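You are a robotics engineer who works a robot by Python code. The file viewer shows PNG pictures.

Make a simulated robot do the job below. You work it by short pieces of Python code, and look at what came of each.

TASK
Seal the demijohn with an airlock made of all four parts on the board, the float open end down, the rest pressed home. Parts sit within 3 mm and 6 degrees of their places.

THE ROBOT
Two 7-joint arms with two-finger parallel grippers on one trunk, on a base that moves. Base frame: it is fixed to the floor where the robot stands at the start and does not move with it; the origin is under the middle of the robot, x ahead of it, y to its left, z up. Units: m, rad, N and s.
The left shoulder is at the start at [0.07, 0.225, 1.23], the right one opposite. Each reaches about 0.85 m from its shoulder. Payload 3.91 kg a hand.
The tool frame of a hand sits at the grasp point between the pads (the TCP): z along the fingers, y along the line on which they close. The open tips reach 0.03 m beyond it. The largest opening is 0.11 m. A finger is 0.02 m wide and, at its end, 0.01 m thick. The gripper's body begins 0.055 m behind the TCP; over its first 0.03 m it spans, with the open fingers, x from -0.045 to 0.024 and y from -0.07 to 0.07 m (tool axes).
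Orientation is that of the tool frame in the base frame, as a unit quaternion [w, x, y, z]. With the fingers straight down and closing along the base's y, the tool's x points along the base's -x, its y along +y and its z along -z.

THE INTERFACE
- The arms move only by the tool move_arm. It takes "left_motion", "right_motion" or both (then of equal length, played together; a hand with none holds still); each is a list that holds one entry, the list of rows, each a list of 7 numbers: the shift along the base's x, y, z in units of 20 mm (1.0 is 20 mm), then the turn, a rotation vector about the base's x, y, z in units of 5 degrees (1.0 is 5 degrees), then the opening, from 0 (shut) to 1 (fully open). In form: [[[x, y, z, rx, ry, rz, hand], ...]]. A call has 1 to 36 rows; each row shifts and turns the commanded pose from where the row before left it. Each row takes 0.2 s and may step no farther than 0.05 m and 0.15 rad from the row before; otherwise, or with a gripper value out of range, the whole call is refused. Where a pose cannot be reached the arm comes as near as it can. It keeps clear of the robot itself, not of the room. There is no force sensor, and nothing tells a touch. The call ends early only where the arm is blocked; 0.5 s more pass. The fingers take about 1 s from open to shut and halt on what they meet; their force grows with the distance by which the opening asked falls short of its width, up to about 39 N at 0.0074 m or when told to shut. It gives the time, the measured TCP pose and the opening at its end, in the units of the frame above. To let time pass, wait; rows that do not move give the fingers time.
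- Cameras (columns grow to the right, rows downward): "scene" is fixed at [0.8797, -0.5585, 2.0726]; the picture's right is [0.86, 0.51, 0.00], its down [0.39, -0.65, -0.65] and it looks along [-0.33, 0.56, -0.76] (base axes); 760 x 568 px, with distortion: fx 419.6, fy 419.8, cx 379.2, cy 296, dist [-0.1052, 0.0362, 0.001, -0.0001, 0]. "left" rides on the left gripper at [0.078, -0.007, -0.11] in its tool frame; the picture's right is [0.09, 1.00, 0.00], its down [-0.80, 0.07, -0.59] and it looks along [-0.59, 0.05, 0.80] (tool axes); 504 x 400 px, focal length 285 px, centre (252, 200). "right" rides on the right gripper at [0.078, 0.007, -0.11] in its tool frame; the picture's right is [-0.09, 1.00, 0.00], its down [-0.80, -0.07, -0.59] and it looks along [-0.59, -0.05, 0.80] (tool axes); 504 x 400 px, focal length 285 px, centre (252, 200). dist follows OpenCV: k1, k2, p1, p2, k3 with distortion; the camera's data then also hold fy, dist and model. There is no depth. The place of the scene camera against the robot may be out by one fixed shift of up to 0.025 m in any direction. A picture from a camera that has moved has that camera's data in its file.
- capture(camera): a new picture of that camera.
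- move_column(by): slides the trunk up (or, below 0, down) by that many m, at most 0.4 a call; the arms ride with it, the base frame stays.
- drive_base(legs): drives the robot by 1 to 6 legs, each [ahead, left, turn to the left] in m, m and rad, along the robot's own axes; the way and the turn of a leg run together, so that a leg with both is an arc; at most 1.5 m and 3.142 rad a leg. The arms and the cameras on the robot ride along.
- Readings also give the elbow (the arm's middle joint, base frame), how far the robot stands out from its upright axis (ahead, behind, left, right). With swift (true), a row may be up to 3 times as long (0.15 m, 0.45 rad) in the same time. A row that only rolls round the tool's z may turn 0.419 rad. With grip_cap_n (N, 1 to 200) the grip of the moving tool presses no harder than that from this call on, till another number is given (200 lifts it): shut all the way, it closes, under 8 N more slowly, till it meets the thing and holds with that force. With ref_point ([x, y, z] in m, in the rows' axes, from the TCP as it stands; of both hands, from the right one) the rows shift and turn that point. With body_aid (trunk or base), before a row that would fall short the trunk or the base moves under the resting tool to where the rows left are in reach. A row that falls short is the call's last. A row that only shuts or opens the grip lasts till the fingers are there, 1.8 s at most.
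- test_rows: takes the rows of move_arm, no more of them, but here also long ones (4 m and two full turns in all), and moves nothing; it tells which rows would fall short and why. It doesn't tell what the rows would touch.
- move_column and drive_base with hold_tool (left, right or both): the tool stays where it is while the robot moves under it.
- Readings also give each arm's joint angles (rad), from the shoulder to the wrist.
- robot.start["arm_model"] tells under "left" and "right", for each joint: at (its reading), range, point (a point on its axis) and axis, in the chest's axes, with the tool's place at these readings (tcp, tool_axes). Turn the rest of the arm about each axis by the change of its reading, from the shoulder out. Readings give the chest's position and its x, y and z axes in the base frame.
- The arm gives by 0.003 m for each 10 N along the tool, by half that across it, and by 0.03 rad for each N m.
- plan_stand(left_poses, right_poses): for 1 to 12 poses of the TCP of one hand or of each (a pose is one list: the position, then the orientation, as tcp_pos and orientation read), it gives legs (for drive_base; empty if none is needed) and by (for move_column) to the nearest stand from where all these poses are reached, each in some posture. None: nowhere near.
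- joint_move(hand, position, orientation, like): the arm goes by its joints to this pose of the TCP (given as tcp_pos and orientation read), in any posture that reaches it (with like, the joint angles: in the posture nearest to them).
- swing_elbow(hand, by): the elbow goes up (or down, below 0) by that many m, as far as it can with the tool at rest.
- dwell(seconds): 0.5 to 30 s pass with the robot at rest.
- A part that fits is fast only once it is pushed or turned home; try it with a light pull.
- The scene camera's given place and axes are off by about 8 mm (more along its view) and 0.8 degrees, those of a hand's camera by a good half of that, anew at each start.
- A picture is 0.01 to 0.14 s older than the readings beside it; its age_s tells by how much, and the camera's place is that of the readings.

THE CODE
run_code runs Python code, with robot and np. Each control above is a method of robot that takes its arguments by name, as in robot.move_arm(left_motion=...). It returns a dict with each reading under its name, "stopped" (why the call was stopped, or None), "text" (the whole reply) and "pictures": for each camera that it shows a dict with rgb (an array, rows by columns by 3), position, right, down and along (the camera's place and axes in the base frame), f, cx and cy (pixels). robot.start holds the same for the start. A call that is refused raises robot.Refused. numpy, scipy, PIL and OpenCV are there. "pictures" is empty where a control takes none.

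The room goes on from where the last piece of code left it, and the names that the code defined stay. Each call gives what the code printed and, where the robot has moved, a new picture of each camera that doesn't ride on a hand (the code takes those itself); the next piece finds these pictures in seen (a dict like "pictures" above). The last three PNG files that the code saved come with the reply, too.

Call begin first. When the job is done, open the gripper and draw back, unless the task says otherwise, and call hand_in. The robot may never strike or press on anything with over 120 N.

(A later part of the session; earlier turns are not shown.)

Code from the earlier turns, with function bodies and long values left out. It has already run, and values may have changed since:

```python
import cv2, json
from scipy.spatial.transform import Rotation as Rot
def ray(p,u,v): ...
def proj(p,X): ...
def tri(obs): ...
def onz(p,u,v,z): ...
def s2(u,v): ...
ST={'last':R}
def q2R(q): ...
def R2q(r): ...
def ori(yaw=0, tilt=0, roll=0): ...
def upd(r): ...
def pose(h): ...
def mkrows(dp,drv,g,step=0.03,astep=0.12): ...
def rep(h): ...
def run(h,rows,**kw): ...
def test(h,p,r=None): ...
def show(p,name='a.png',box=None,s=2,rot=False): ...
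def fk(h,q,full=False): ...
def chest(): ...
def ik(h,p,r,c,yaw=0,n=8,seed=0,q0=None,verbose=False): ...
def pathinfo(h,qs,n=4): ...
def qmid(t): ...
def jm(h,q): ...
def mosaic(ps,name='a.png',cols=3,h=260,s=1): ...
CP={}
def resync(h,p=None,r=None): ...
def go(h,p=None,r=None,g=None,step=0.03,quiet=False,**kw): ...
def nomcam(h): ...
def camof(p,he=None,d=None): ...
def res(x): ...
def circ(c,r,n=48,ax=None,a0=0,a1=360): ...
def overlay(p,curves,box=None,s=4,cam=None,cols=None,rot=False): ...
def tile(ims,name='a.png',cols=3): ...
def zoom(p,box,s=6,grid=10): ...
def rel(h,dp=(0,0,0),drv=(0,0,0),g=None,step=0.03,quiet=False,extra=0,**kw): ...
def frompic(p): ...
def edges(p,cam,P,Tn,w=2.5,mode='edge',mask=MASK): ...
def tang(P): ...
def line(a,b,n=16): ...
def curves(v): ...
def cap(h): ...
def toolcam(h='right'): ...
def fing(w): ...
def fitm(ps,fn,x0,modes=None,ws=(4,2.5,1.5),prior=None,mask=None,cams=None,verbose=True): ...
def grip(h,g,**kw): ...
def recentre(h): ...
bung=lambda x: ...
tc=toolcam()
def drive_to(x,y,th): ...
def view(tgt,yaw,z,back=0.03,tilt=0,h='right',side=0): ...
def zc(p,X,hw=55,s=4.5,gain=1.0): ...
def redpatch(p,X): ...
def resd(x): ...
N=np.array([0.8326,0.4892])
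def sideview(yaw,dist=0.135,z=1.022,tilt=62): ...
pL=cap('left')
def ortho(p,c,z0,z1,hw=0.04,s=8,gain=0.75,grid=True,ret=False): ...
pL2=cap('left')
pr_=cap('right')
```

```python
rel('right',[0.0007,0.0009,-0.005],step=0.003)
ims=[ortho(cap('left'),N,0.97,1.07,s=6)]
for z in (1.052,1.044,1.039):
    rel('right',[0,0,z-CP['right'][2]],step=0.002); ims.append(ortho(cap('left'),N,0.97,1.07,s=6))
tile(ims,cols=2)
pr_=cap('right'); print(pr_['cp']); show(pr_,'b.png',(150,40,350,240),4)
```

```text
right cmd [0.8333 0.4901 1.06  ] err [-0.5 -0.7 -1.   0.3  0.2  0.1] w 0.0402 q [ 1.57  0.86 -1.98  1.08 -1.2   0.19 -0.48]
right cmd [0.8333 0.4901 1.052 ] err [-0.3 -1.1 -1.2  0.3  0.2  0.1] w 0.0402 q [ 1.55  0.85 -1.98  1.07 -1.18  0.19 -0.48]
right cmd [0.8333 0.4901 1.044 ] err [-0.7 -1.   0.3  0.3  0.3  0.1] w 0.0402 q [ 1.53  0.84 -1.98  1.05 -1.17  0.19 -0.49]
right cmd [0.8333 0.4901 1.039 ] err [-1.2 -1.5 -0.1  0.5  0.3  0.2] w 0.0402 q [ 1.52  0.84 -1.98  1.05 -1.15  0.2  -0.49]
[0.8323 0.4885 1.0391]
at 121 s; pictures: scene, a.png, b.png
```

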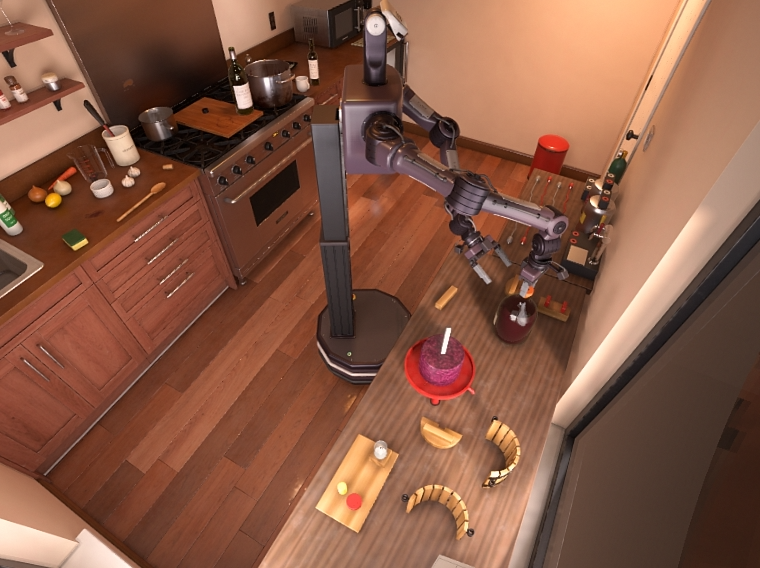

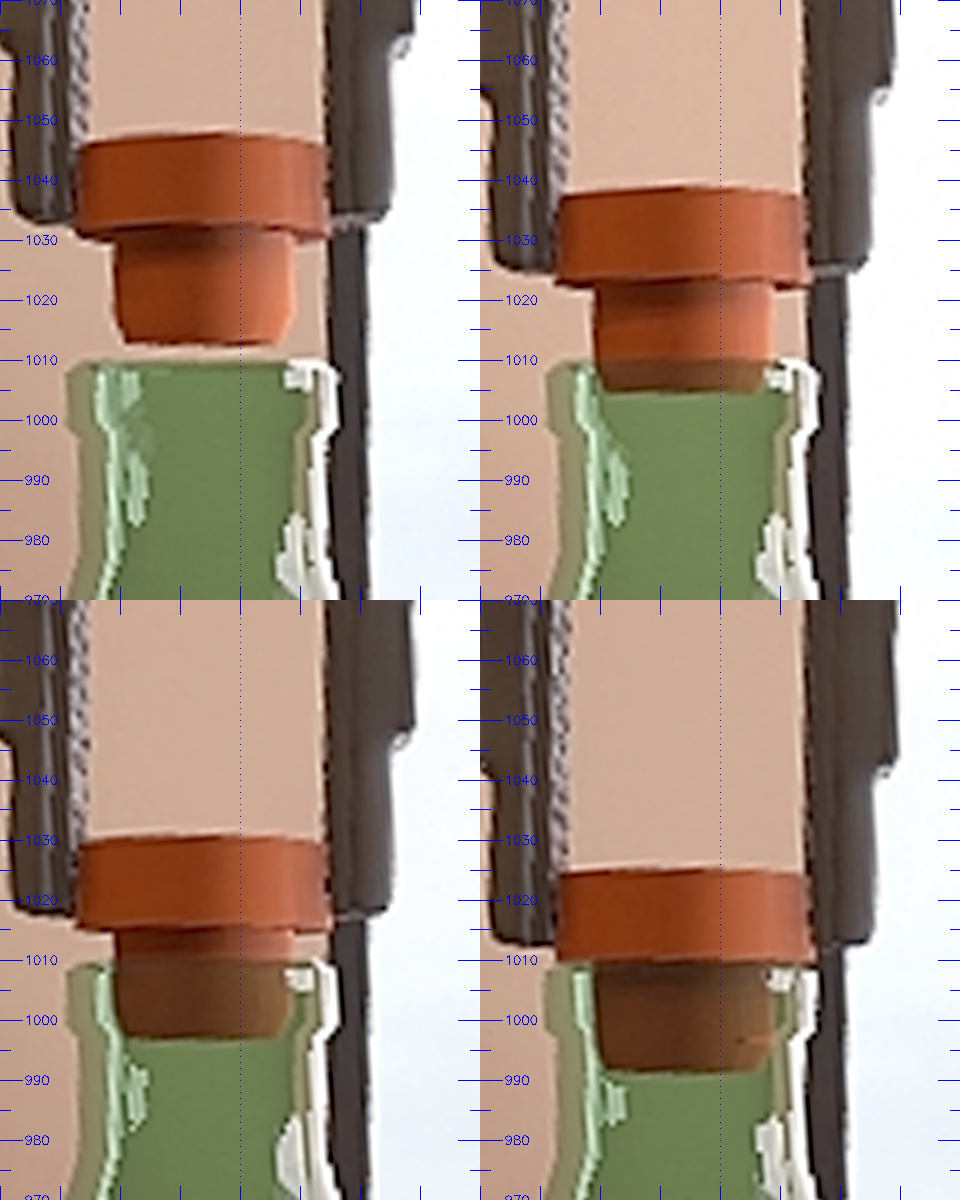

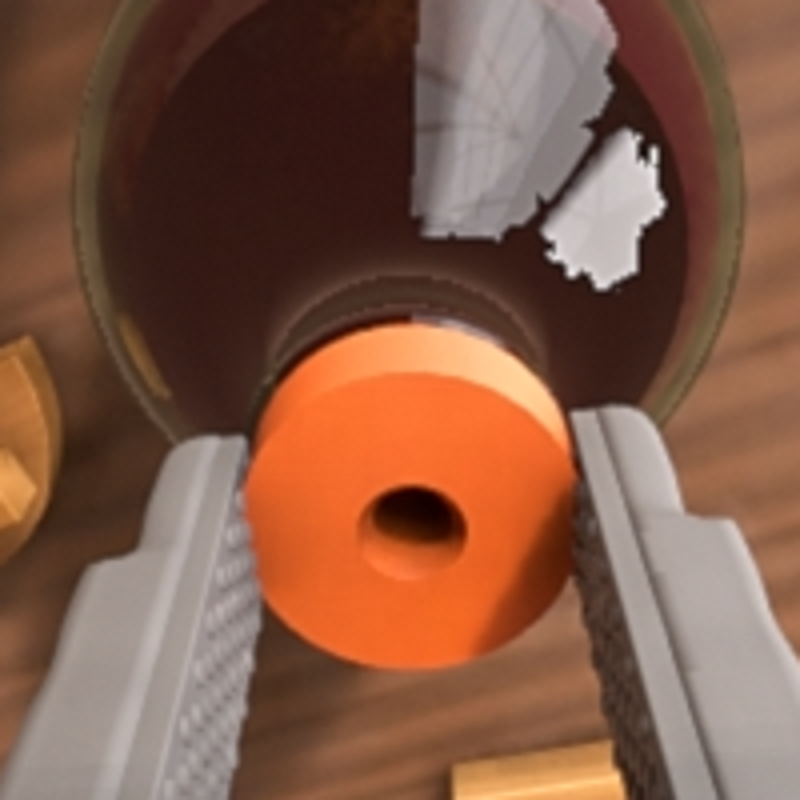

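```python
ims=[]
for z in (1.035,1.031):
    rel('right',[0,0,z-CP['right'][2]],step=0.001,extra=2); ims.append(ortho(cap('left'),N,0.97,1.05,s=7))
rel('right',[0,0,0.0075],step=0.002); ims.append(ortho(cap('left'),N,0.97,1.05,s=7))
tile(ims,cols=3)
```

```text
right cmd [0.8333 0.4901 1.035 ] err [-1.7 -1.8  1.5  0.1  0.1  0.1] w 0.0402 q [ 1.52  0.83 -1.98  1.03 -1.15  0.19 -0.49]
right cmd [0.8333 0.4901 1.031 ] err [-1.7 -1.8  5.5  0.1  0.1  0.1] w 0.0402 q [ 1.51  0.82 -1.98  1.02 -1.15  0.2  -0.49]
right cmd [0.8333 0.4901 1.0385] err [-1.6 -1.8 -2.   0.1  0.1  0.1] w 0.0402 q [ 1.52  0.84 -1.98  1.05 -1.16  0.19 -0.49]
at 125 s; pictures: scene, a.png
```

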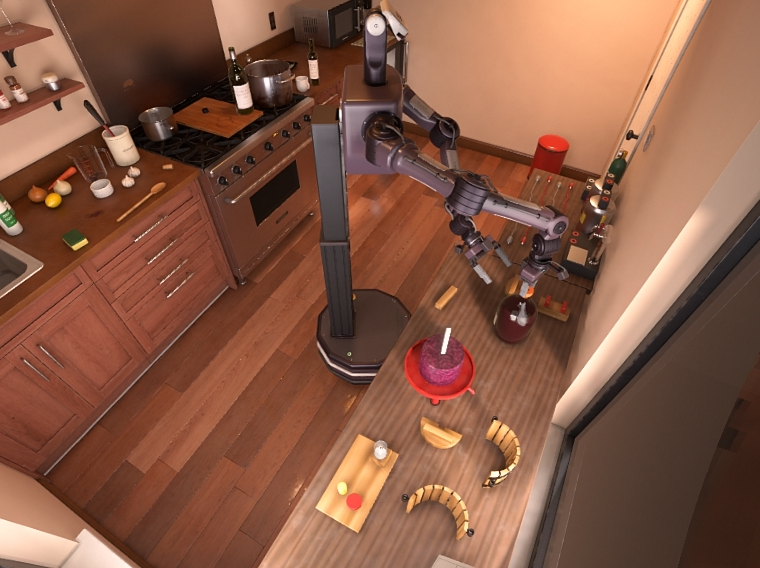

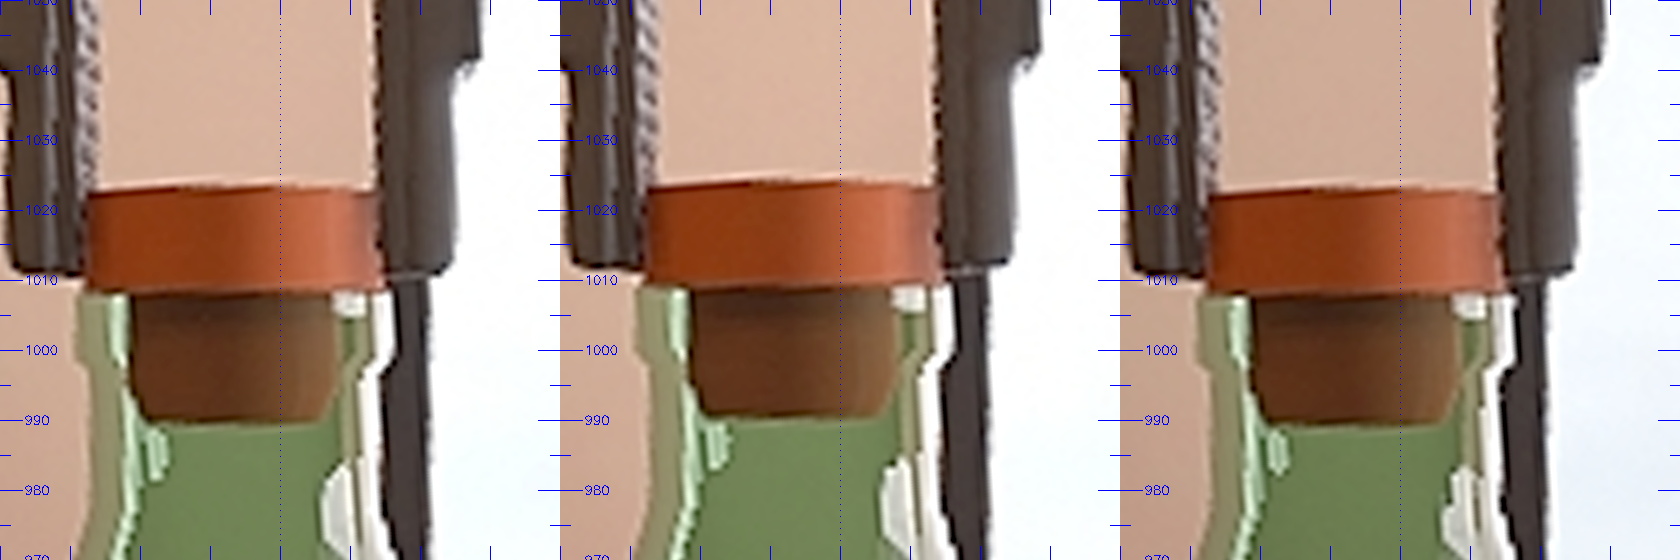

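```python
ims=[]
rel('right',[0,0,0.0015],step=0.001,extra=2); ims.append(ortho(cap('left'),N,0.97,1.05,s=7))
rel('right',[0,0,1.029-CP['right'][2]],step=0.0015,extra=3); ims.append(ortho(cap('left'),N,0.97,1.05,s=7))
rel('right',[0,0,1.0365-CP['right'][2]],step=0.002)
grip('right',0.65)
rel('right',[0,0,0.04],step=0.01); ims.append(ortho(cap('left'),N,0.97,1.05,s=7))
tile(ims,cols=3)
BV=[cap('right')]
for yaw in (255,75,15):
    if yaw==75: go('right',None,ori(165),quiet=True)
    go('right',[*N,1.075],ori(yaw)); BV.append(cap('right'))
bung=lambda x:[circ([x[0],x[1],x[2]],0.0215,48),circ([x[0],x[1],x[2]],0.0068,24)]
xb=fitm(BV,bung,[0.832,0.4888,1.0195])
for p in BV: fitm([p],lambda x:bung([x[0],x[1],xb[2]]),xb[:2])
tile([overlay(p,bung(xb),s=450) for p in BV],'b.png',2)
```

```text
right cmd [0.8333 0.4901 1.04  ] err [-1.6 -1.8 -3.5  0.1  0.1  0.1] w 0.0402 q [ 1.52  0.84 -1.98  1.05 -1.16  0.18 -0.48]
right cmd [0.8333 0.4901 1.029 ] err [-1.6 -1.8  7.5  0.2  0.1  0.1] w 0.0402 q [ 1.51  0.82 -1.98  1.01 -1.16  0.2  -0.5 ]
right cmd [0.8333 0.4901 1.0365] err [-1.6 -1.8  0.   0.1  0.1  0.1] w 0.0402 q [ 1.52  0.83 -1.98  1.03 -1.16  0.19 -0.49]
width 0.0711 
right cmd [0.8333 0.4901 1.0765] err [-0.7 -2.2 -0.8  0.3  0.2  0.1] w 0.0711 q [ 1.59  0.87 -1.96  1.1  -1.24  0.18 -0.49]
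right cmd [0.8326 0.4892 1.075 ] err [-1.  -2.  -0.7 -0.1  0.1  0.5] w 0.0711 q [ 1.72  0.84 -2.2   1.15 -1.12  0.29 -1.97]
right cmd [0.8326 0.4892 1.075 ] err [-0.8 -2.1 -0.7  0.2 -0.1  0. ] w 0.0711 q [ 1.48  0.89 -1.76  1.07 -1.31  0.07  1.02]
right cmd [0.8326 0.4892 1.075 ] err [-1.1 -2.  -0.8  0.  -0.1  0.2] w 0.0711 q [ 1.5   0.89 -1.78  1.08 -1.31  0.08  2.08]
fit [0.8331 0.4891 1.0176] n 213 med 0.34
fit [0.8316 0.4894] n 61 med 0.22
fit [0.833  0.4892] n 60 med 0.12
fit [0.8331 0.4888] n 60 med 0.15
fit [0.8335 0.4894] n 62 med 0.19
at 143 s; pictures: scene, a.png, b.png
```

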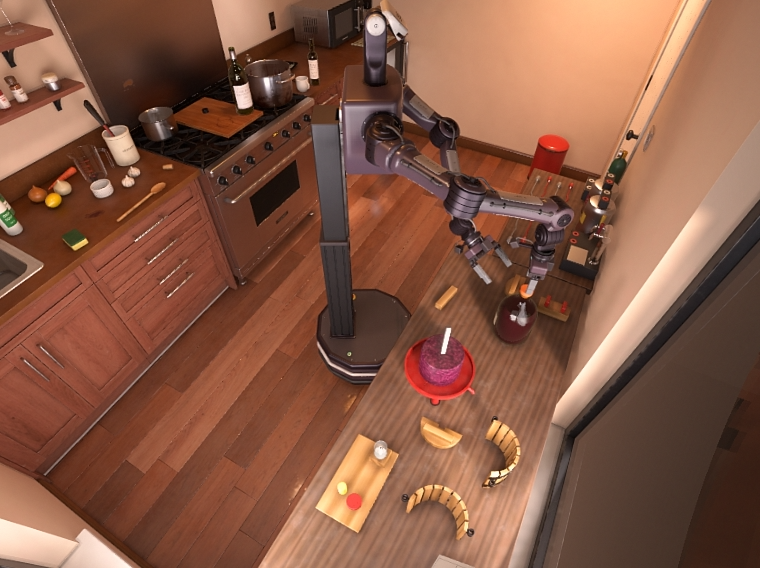

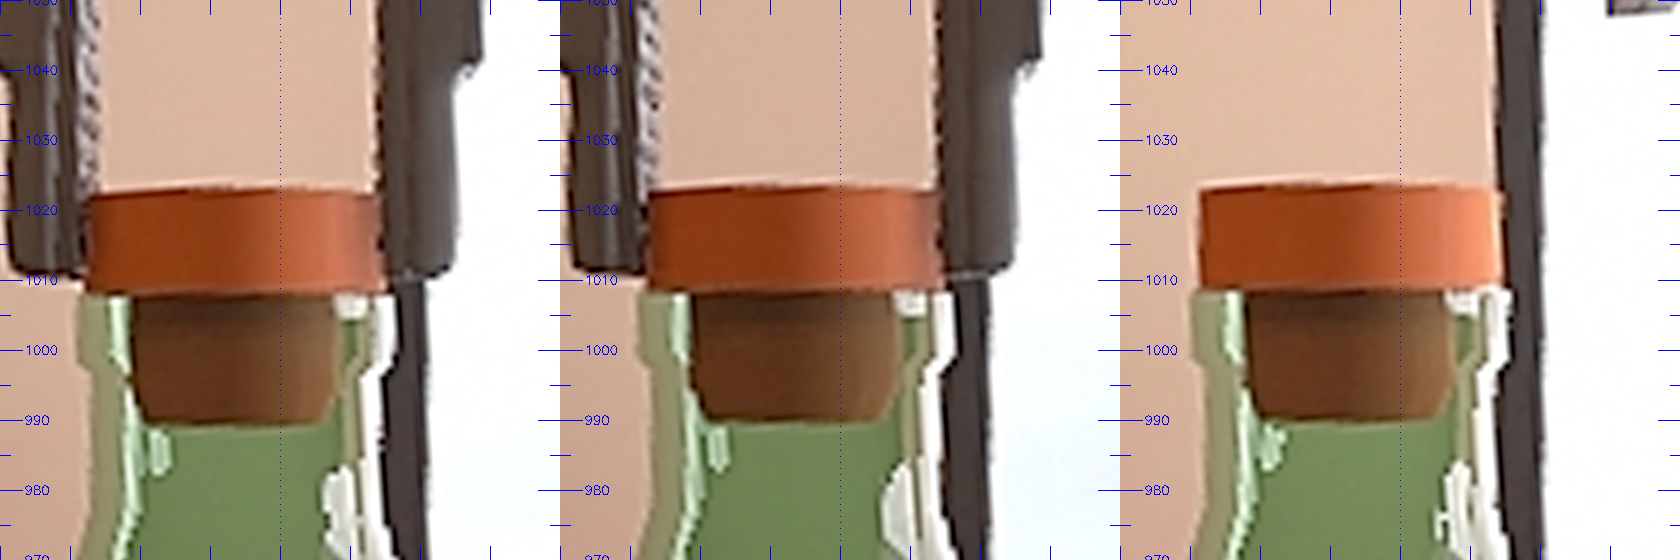

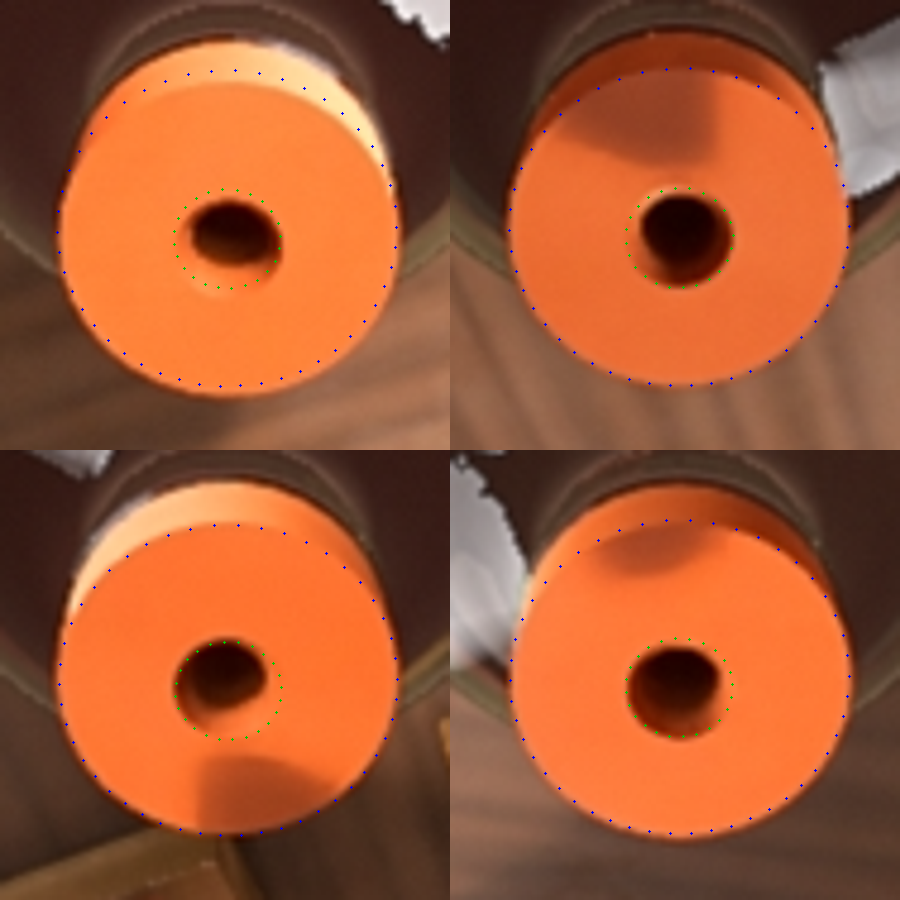

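```python
def inb(x,y,z):
    bx,by,bt=ST['last']['robot x, y, heading']; return np.array([bx,by,0])+Rot.from_euler('z',bt).apply([x,y,z])
def hdg(): return np.degrees(ST['last']['robot x, y, heading'][2])
def left_park():
    go('left',[0.60,0.62,1.10],ori(-20,45))
    go('left',[0.54,0.72,1.20],ori(-10,30))
    go('left',inb(0.46,0.22,1.28),ori(hdg(),20))
def left_look(z=1.022,yaw=-12):
    go('left',[0.54,0.72,1.20],ori(-10,30))
    go('left',[0.60,0.60,1.10],ori(-15,45))
    go('left',*sideview(yaw,z=z))
go('right',[*N,1.15],ori(40))
left_park()
go('right',inb(0.40,-0.30,1.19),ori(hdg()+30))
def drive_back():
    bx,by,bt=ST['last']['robot x, y, heading']
    upd(robot.drive_base(legs=[[0.0,0.0,float(-bt)]])); return drive_to(0.12,0.02,0.0)
drive_back()
go('right',[0.60,-0.20,1.05],ori(30))
go('right',[0.65,-0.17,0.97],ori(0))
p=cap('right'); show(p)
```

```text
right cmd [0.8326 0.4892 1.15  ] err [-0.6 -0.4 -0.9  0.1  0.   0.1] w 0.0711 q [ 1.8   0.9  -2.04  1.19 -1.35  0.23  1.72]
left cmd [0.6  0.62 1.1 ] err [-2.5  2.   0.1  0.   0.2 -0.1] w 0.11 q [ 1.24  0.18 -1.72  1.74 -0.59 -0.69  1.77]
left cmd [0.54 0.72 1.2 ] err [-3.   0.7  1.2  0.   0.3 -0.2] w 0.11 q [ 1.5   0.34 -1.49  1.98 -1.3  -0.43  2.37]
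left cmd [0.4004 0.9806 1.28  ] err [-4.3  2.8  1.6 -0.3 -0.1  0.1] w 0.11 q [ 2.29  1.01 -2.02  2.21 -1.35  0.08  2.74]
right cmd [0.6305 0.5105 1.19  ] err [-0.9 -1.6  1.   0.1  0.1  0.3] w 0.0711 q [ 2.09  1.19 -2.08  2.12 -1.45  0.14  1.93]
base [0.121, 0.0192, -0.004] None []
right tcp [ 0.5162 -0.2759  1.19  ] yaw,tilt,roll [30.13 -0.03 -0.11] w 0.0711 stopped None
left tcp [0.5776 0.2459 1.2821] yaw,tilt,roll [-0.06 20.15 -0.34] w 0.11 stopped None
right cmd [ 0.6  -0.2   1.05] err [ 3.9 -2.7  0.3 -0.1 -0.   0. ] w 0.0711 q [ 1.7   0.71 -2.15  1.67 -1.07  0.04  1.98]
right cmd [ 0.65 -0.17  0.97] err [ 0.9 -2.2 -0.6 -0.2 -0.2 -0.1] w 0.0711 q [ 1.43  0.49 -2.06  1.26 -1.01  0.04  2.39]
at 163 s; pictures: scene, a.png
```

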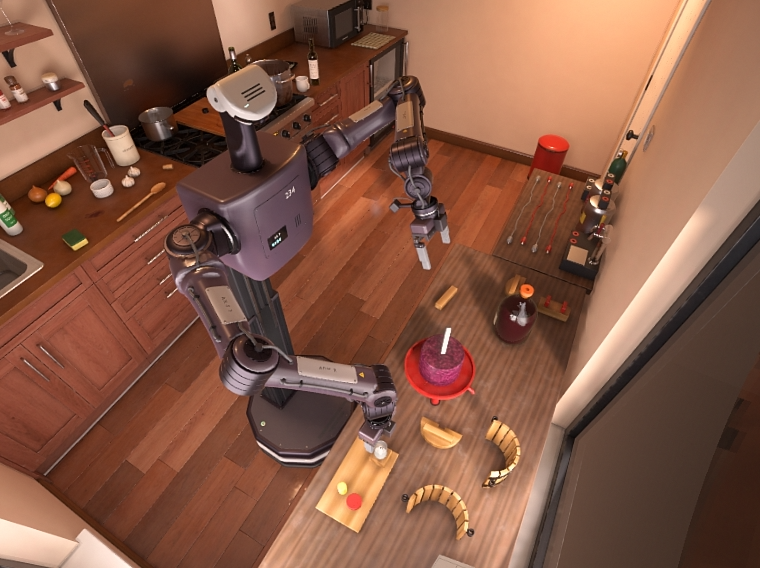

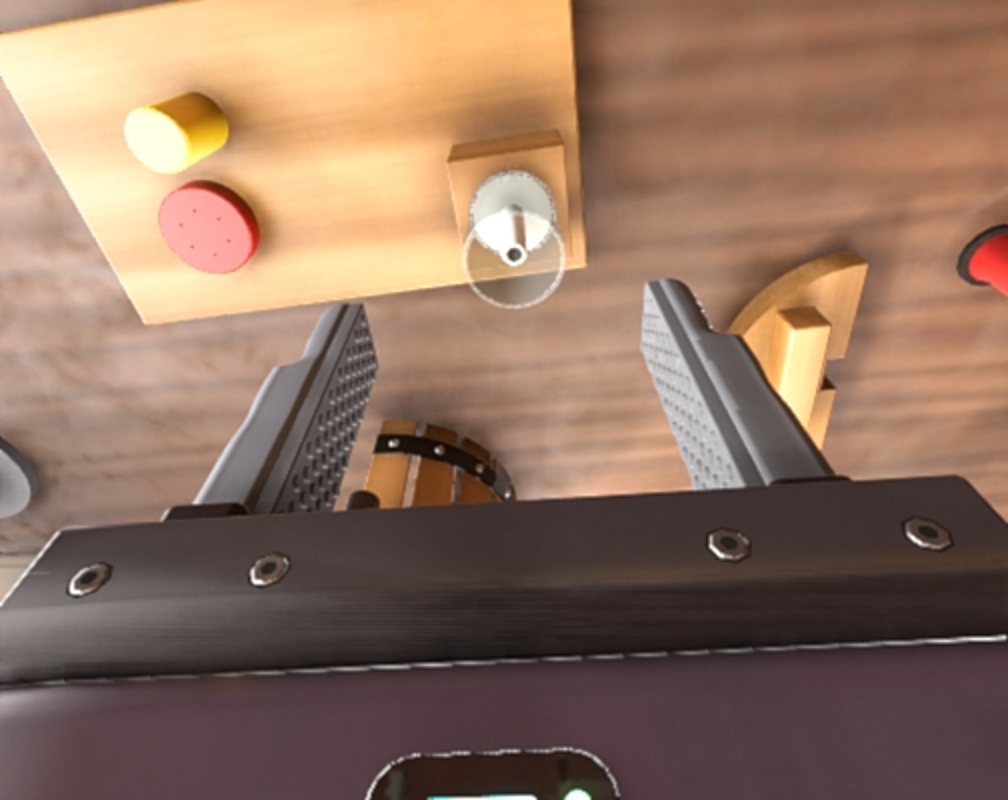

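```python
recentre('right')
body=lambda x:[circ([x[0],x[1],x[2]],0.0181,48),circ([x[0],x[1],x[2]-0.0065],0.0025,16)]
AV=[p]
for yaw in (0,90,180):
    go('right',[0.6614,-0.1696,0.925],ori(yaw)); AV.append(cap('right'))
xa=fitm(AV,body,[0.6614,-0.1696,0.8737],modes=['ridge','edge'])
for p in AV: fitm([p],lambda x:body([x[0],x[1],xa[2]]),xa[:2],modes=['ridge','edge'])
tile([overlay(p,body(xa)+[circ([xa[0],xa[1],0.8225],0.0181)],s=500) for p in AV],cols=2)
```

```text
offset [ 2.4  -2.45 -0.15 -0.17 -0.13 -0.05]
right cmd [ 0.6614 -0.1696  0.925 ] err [-1.9 -0.7 -0.2 -0.2 -0.3 -0. ] w 0.0711 q [ 1.35  0.39 -2.1   1.1  -0.92  0.07  2.35]
right cmd [ 0.6614 -0.1696  0.925 ] err [-0.3 -0.3  0.  -0.2  0.3  0.1] w 0.0711 q [ 1.42  0.35 -2.24  1.11 -0.85  0.16  0.86]
right cmd [ 0.6614 -0.1696  0.925 ] err [-1.2  1.2 -0.5 -0.1  0.1  0.3] w 0.0711 q [ 1.4   0.37 -2.21  1.12 -0.87  0.13 -0.73]
fit [ 0.6618 -0.1698  0.8731] n 186 med 0.41
fit [ 0.661  -0.1701] n 64 med 0.27
fit [ 0.6617 -0.17  ] n 60 med 0.35
fit [ 0.6622 -0.1695] n 62 med 0.31
fit [ 0.6612 -0.1681] n 59 med 0.46
at 171 s; pictures: scene, a.png
```

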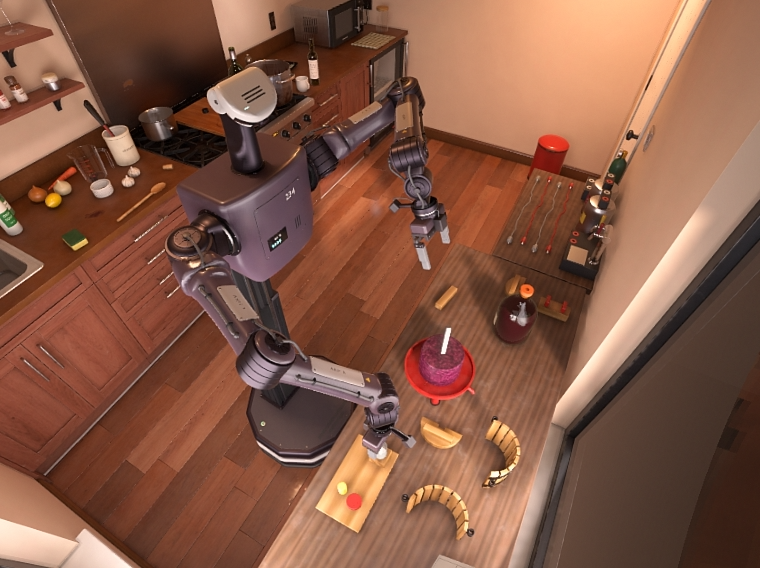

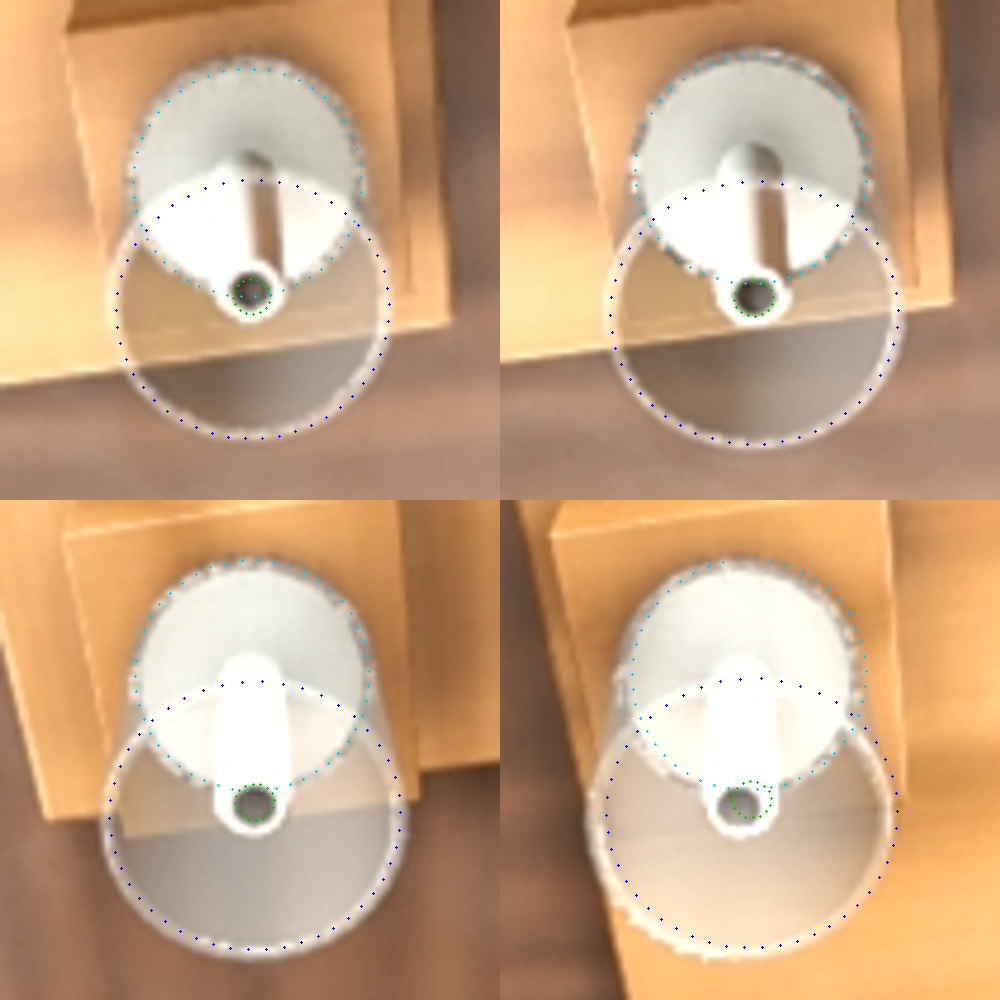

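```python
recentre('right')
go('right',[0.6615,-0.1697,0.925],ori(90))
go('right',[0.6615,-0.1697,0.864],step=0.015)
p0=cap('right'); print(p0['cp'])
bodyT=lambda x:[circ([x[0],x[1],x[2]],0.0183,48),circ([x[0],x[1],x[2]+0.0065],0.0025,16),circ([x[0],x[1],x[2]+0.0512],0.0181,48)]
x=fitm([p0],lambda x:bodyT(x)[:2],[0,0,-0.0097],modes=['ridge','edge'],cams=[tc],ws=(6,4,2.5,1.5))
tile([overlay(p0,bodyT(x),(170,90,340,270),5,cam=tc)],cols=1)
```

```text
offset [-1.13  0.07 -0.23 -0.17  0.03  0.14]
right cmd [ 0.6615 -0.1697  0.925 ] err [ 0.3 -1.  -1.2  0.   0.2 -0.3] w 0.0711 q [ 1.2   0.44 -1.78  1.02 -1.09 -0.11  0.6 ]
right cmd [ 0.6615 -0.1697  0.864 ] err [-0.2 -1.5 -0.9 -0.1  0.2  0.1] w 0.0711 q [ 1.09  0.3  -1.81  0.76 -0.97 -0.05  0.49]
[ 0.6615 -0.1713  0.8638]
fit [-0.0028 -0.0001 -0.0083] n 52 med 0.27
at 175 s; pictures: scene, a.png
```

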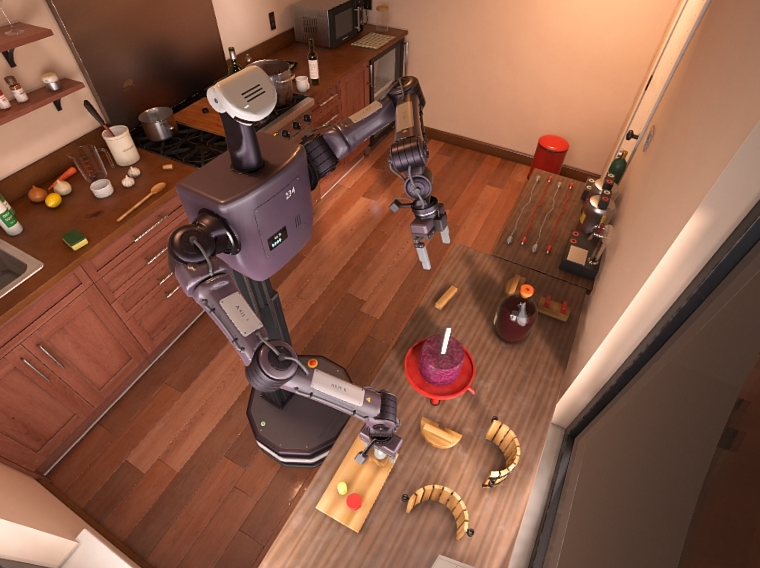

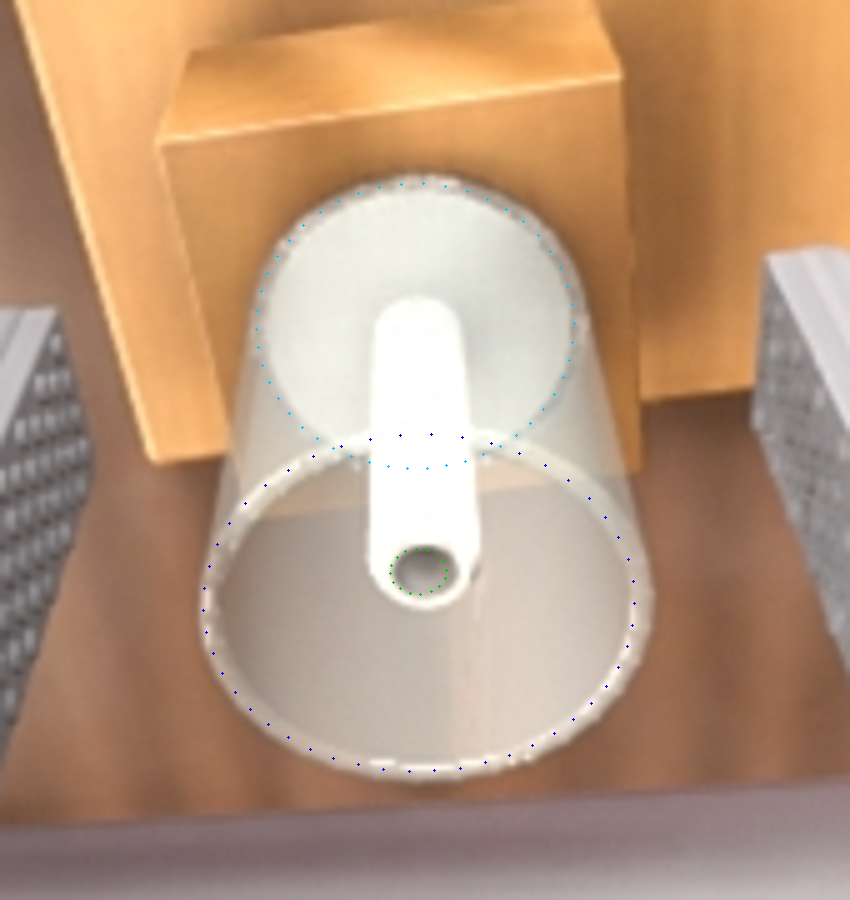

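```python
rel('right',[-0.0003,0.0017,0])
p0=cap('right')
grip('right',0.0,grip_cap_n=12)
grip('right',0.0,grip_cap_n=200)
p1=cap('right')
rel('right',[0,0,0.04],step=0.005)
rel('right',[0,0,0.06],step=0.015)
p2=cap('right')
x=[0,0,-0.0097]
tile([overlay(p,bodyT(x),(180,90,330,270),3.6,cam=tc) for p in (p0,p1,p2)],cols=3)
```

```text
right cmd [ 0.6612 -0.168   0.864 ] err [ 0.1 -0.3 -1.9 -0.2  0.2  0.1] w 0.0711 q [ 1.09  0.3  -1.81  0.75 -0.97 -0.05  0.49]
width 0.0376 
width 0.0369 
right cmd [ 0.6612 -0.168   0.904 ] err [ 0.7  0.3  0.5 -0.1  0.2  0.1] w 0.0369 q [ 1.15  0.39 -1.77  0.94 -1.05 -0.11  0.55]
right cmd [ 0.6612 -0.168   0.964 ] err [ 0.4 -1.6 -0.9 -0.2  0.2  0. ] w 0.0369 q [ 1.25  0.49 -1.74  1.13 -1.16 -0.12  0.64]
at 183 s; pictures: scene, a.png
```

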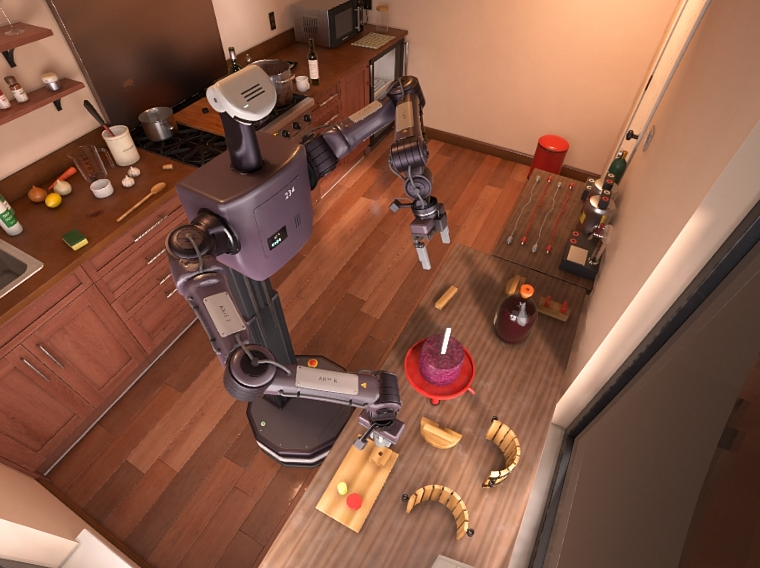

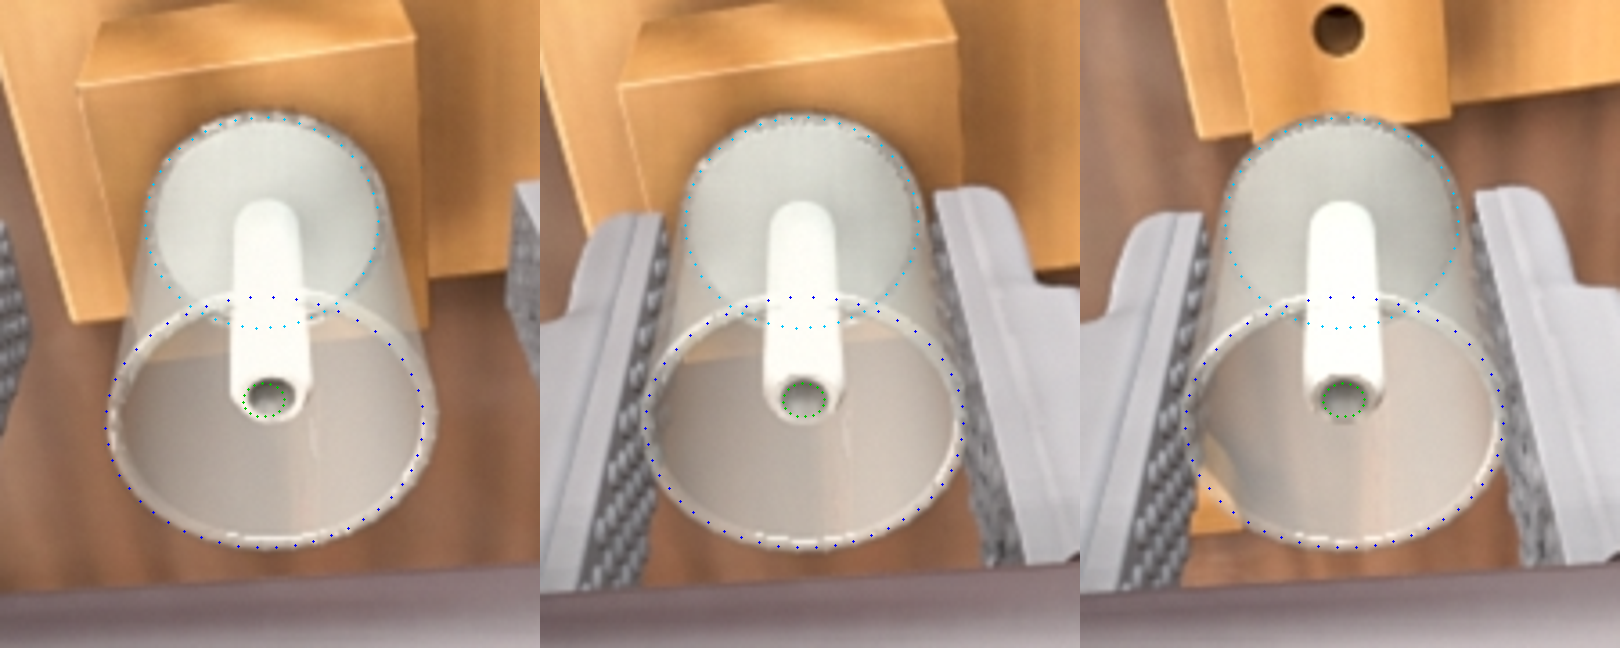

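```python
def to_dj():
    go('right',[0.58,-0.24,1.08],ori(60))
    go('right',inb(0.40,-0.30,1.19),ori(hdg()+30))
    drive_to(0.14,0.56,0.55)
to_dj()
N=np.array([0.8325,0.4892])
go('right',[0.76,0.49,1.16],ori(110))
go('right',[*N,1.14],ori(168))
left_look(1.035)
pL=cap('left'); pr_=cap('right')
tile([ortho(pL,N,0.98,1.12,s=7)],cols=1)
show(pr_,'b.png',(150,20,350,270),4)
```

```text
right cmd [ 0.58 -0.24  1.08] err [ 1.7  0.3 -1.7 -0.1  0.1  0.1] w 0.0369 q [ 1.54  0.94 -1.82  1.77 -1.31 -0.08  1.34]
right cmd [ 0.5198 -0.2825  1.19  ] err [ 2.3 -0.1  1.3  0.1  0.  -0.2] w 0.0369 q [ 2.13  1.18 -2.13  2.09 -1.43  0.16  1.92]
base [0.1452, 0.5533, 0.545] None []
right tcp [0.6458 0.501  1.1901] yaw,tilt,roll [60.83  0.06  0.1 ] w 0.0369 stopped None
left tcp [0.4184 0.9803 1.282 ] yaw,tilt,roll [31.28 20.04 -0.23] w 0.11 stopped None
right cmd [0.76 0.49 1.16] err [-1.5  1.1 -1.2  0.1 -0.1  0.1] w 0.0369 q [ 2.02  1.03 -2.23  1.63 -1.28  0.21  0.75]
right cmd [0.8325 0.4892 1.14  ] err [ 0.3  2.   0.7  0.1  0.2 -0.1] w 0.0369 q [ 1.92  0.84 -2.29  1.25 -1.2   0.36 -0.42]
left cmd [0.54 0.72 1.2 ] err [-0.9  1.5 -2.2 -0.   0.1  0.4] w 0.11 q [ 1.96  0.29 -1.93  2.07 -0.92 -0.24  2.61]
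left cmd [0.6 0.6 1.1] err [-1.1 -0.8 -2.4  0.2  0.  -0.2] w 0.11 q [ 1.66 -0.1  -2.11  1.75 -0.54 -0.65  2.42]
left cmd [0.7005 0.5173 1.035 ] err [ 0.9 -1.2 -1.5  0.1 -0.   0. ] w 0.11 q [ 0.77 -0.23 -1.72  1.07  0.25 -0.65  1.03]
at 204 s; pictures: scene, a.png, b.png
```

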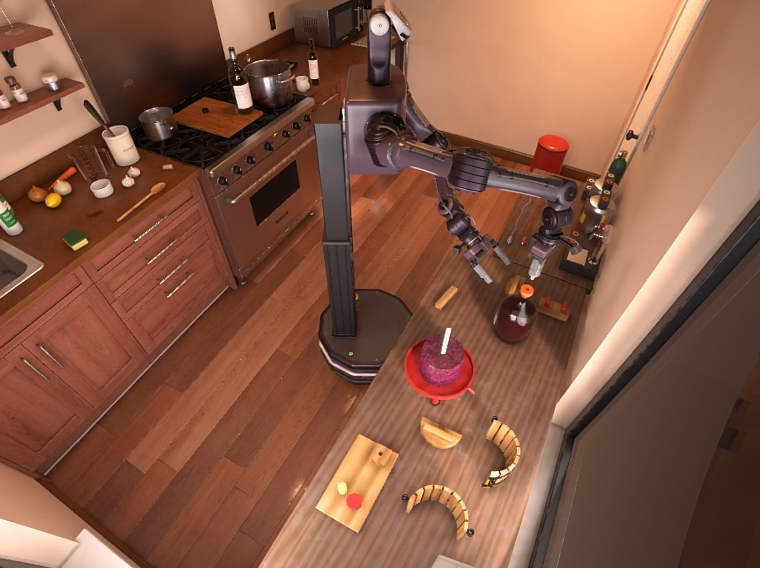

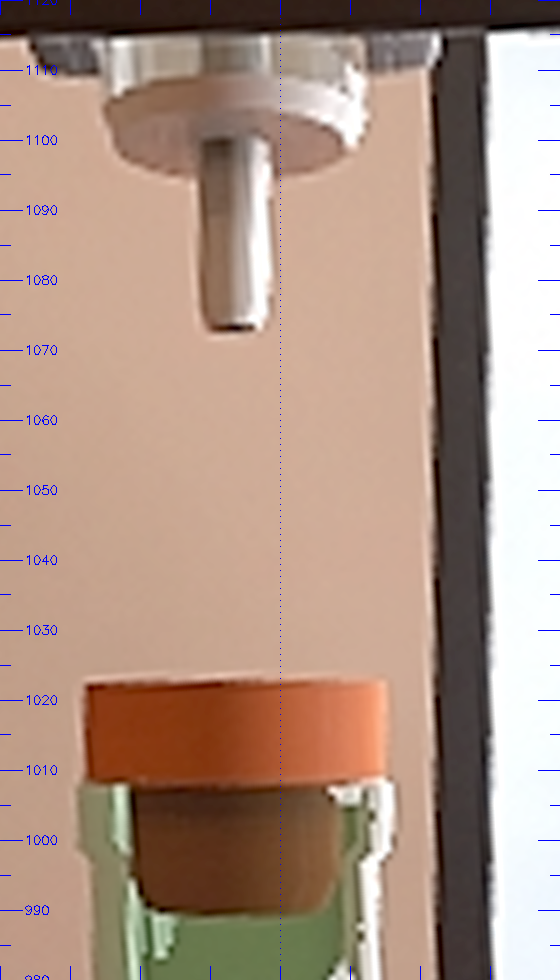

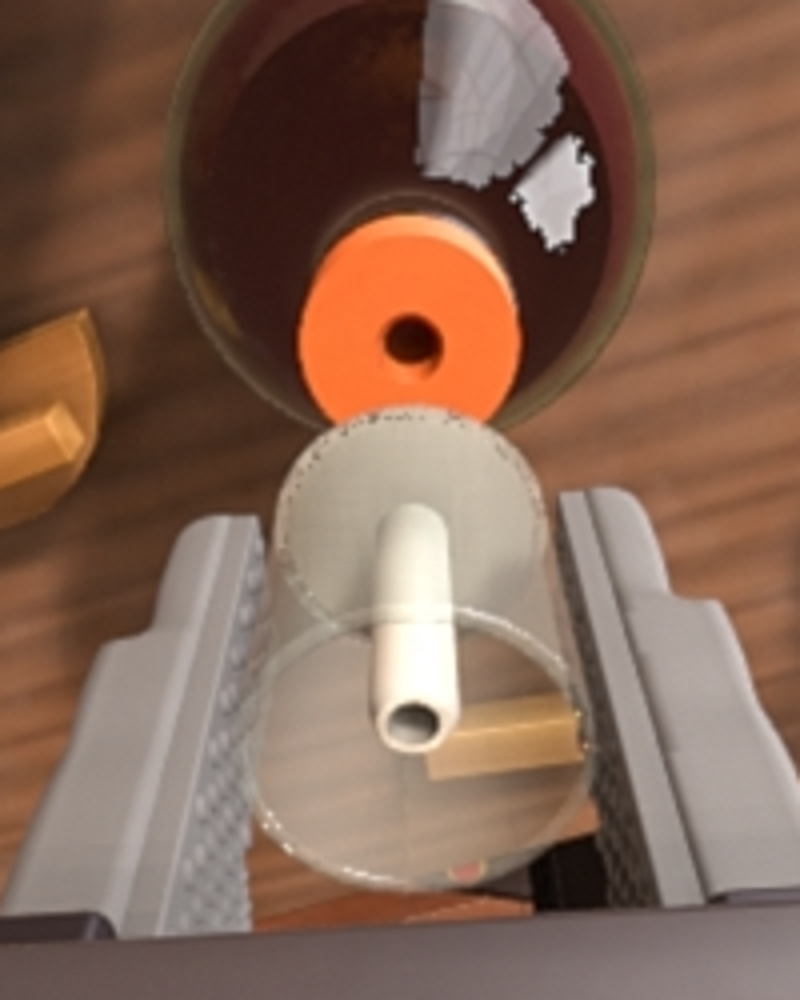

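```python
ims=[];ims2=[]
def bungnear(x,z): return [circ([x[0],x[1],z],0.0215,40,a0=-100,a1=100),circ([x[0],x[1],z+0.014],0.0215,24,a0=-55,a1=55)]
for yaw in (78,168):
    go('right',[*N,1.112],ori(yaw),step=0.01)
    pL=cap('left'); p=cap('right'); print(p['cp'])
    z=p['cp'][2]-1.019
    x=fitm([p],lambda x:bungnear(x,z),[0,0],cams=[tc])
    x3=fitm([p],lambda x:bungnear(x,x[2]),[0,0,z],cams=[tc])
    ims.append(ortho(pL,N,1.0,1.085,s=8)); ims2.append(overlay(p,bungnear(x,z)+bodyT([0,0,-0.0097]),(190,60,320,200),5,cam=tc))
tile(ims,cols=2); tile(ims2,'b.png',2)
```

```text
right cmd [0.8325 0.4892 1.112 ] err [-2.3  2.2 -0.4 -0.2 -0.1 -0. ] w 0.0369 q [ 1.69  0.88 -1.98  1.18 -1.31  0.18  1.06]
[0.8313 0.4911 1.1122]
fit [ 0.0012 -0.0003] n 56 med 0.15
fit [ 0.0013 -0.0003  0.0925] n 56 med 0.18
right cmd [0.8325 0.4892 1.112 ] err [ 1.4 -0.5  0.9  0.3 -0.   0.1] w 0.0369 q [ 1.82  0.85 -2.21  1.22 -1.18  0.3  -0.44]
[0.8337 0.489  1.1127]
fit [-0.0007  0.0006] n 52 med 0.19
fit [-0.0005  0.0007  0.0929] n 53 med 0.2
at 211 s; pictures: scene, a.png, b.png
```

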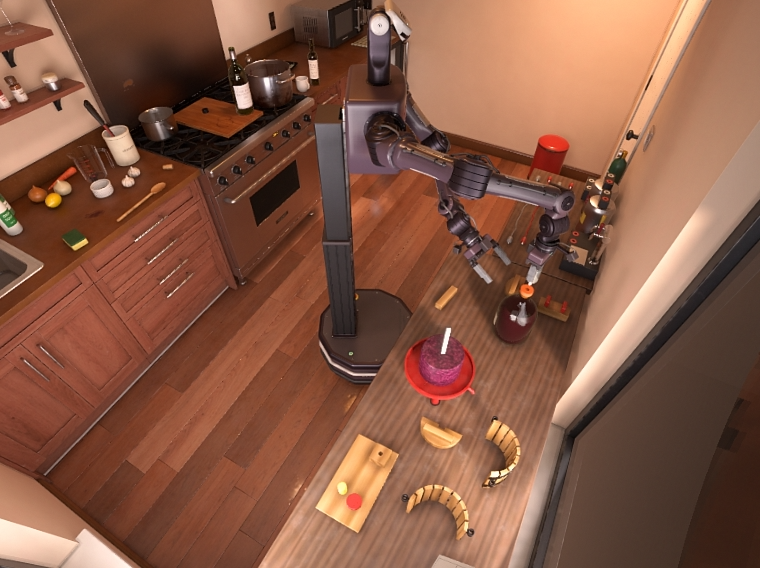

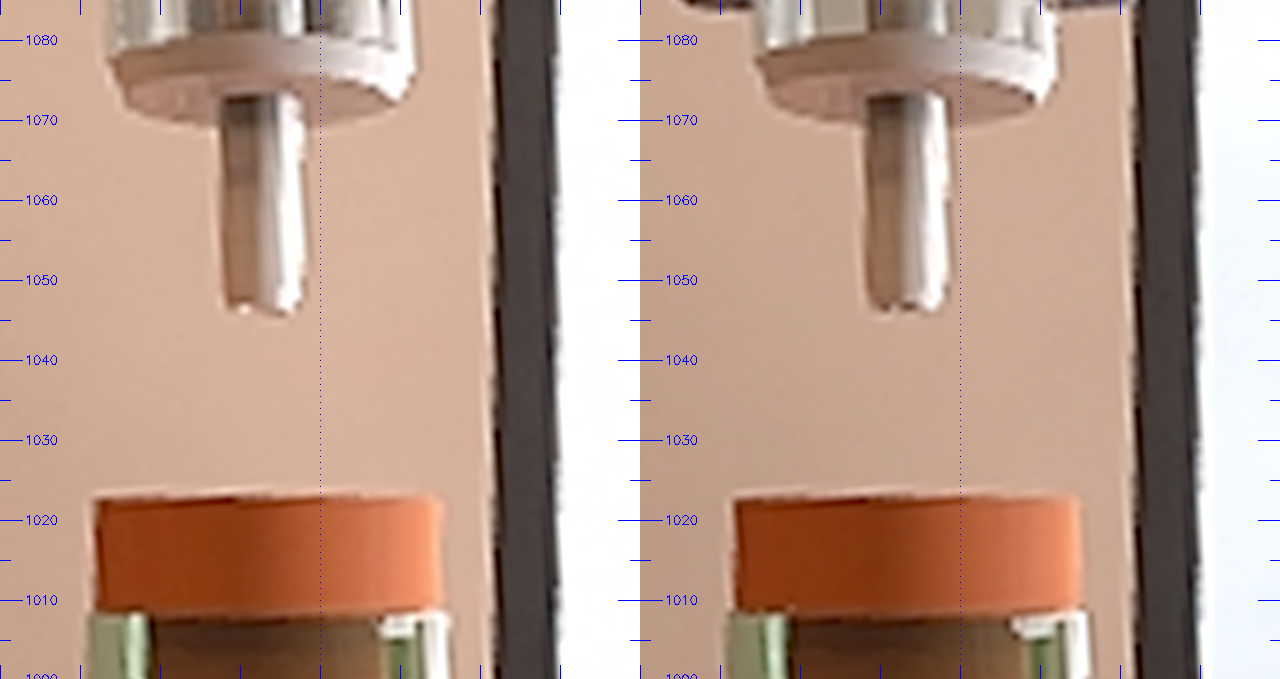

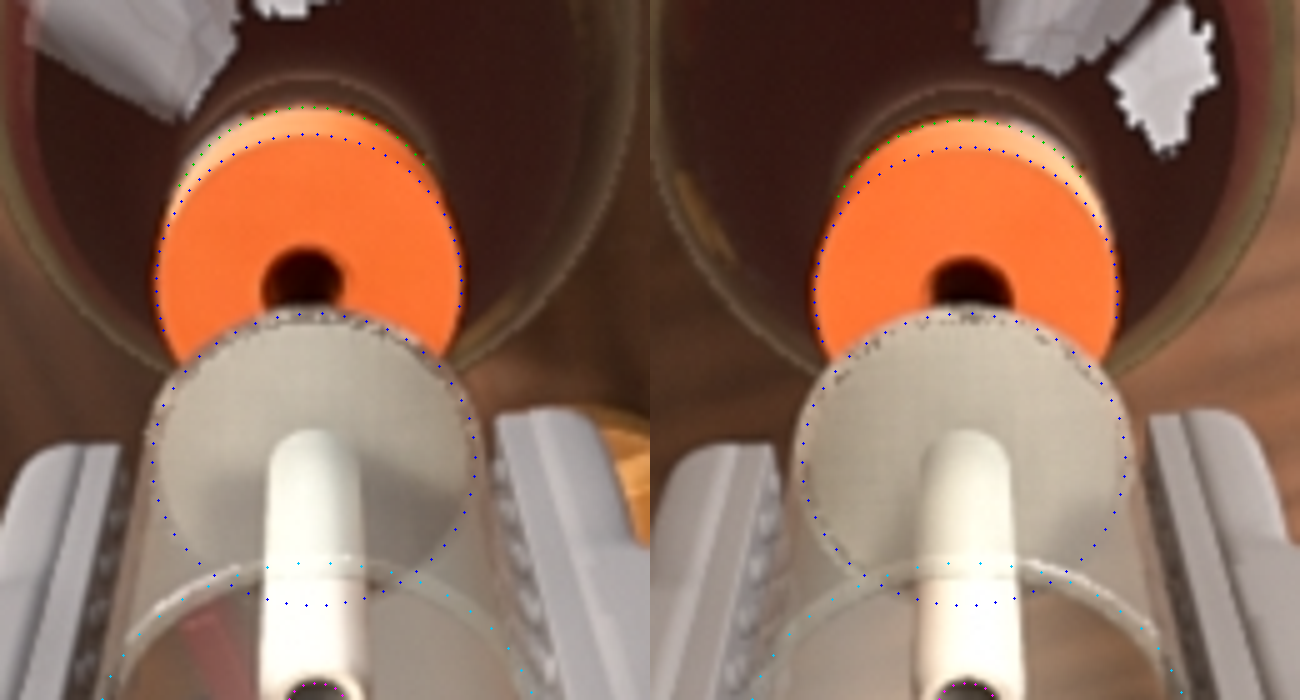

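```python
rel('right',[-0.0014,0,-0.019],step=0.004)
p=cap('right'); z=p['cp'][2]-1.019
def bungnear2(x,z): return [circ([x[0],x[1],z],0.0215,40,a0=-75,a1=75),circ([x[0],x[1],z+0.014],0.0215,24,a0=-55,a1=55)]
x=fitm([p],lambda x:bungnear2(x,z),[0,0],cams=[tc]); print(p['cp'])
ims=[ortho(cap('left'),N,0.98,1.075,s=7)]
tile(ims,cols=1)
tile([overlay(p,bungnear2(x,z)+bodyT([0,0,-0.0097]),(190,60,320,200),5,cam=tc)],'b.png',1)
```

```text
right cmd [0.8311 0.4892 1.093 ] err [-1.2  0.9  0.5  0.2  0.1  0.1] w 0.0369 q [ 1.77  0.85 -2.2   1.22 -1.15  0.28 -0.43]
fit [-0.0004 -0.0009] n 19 med 0.53
[0.8297 0.4899 1.0938]
at 213 s; pictures: scene, a.png, b.png
```

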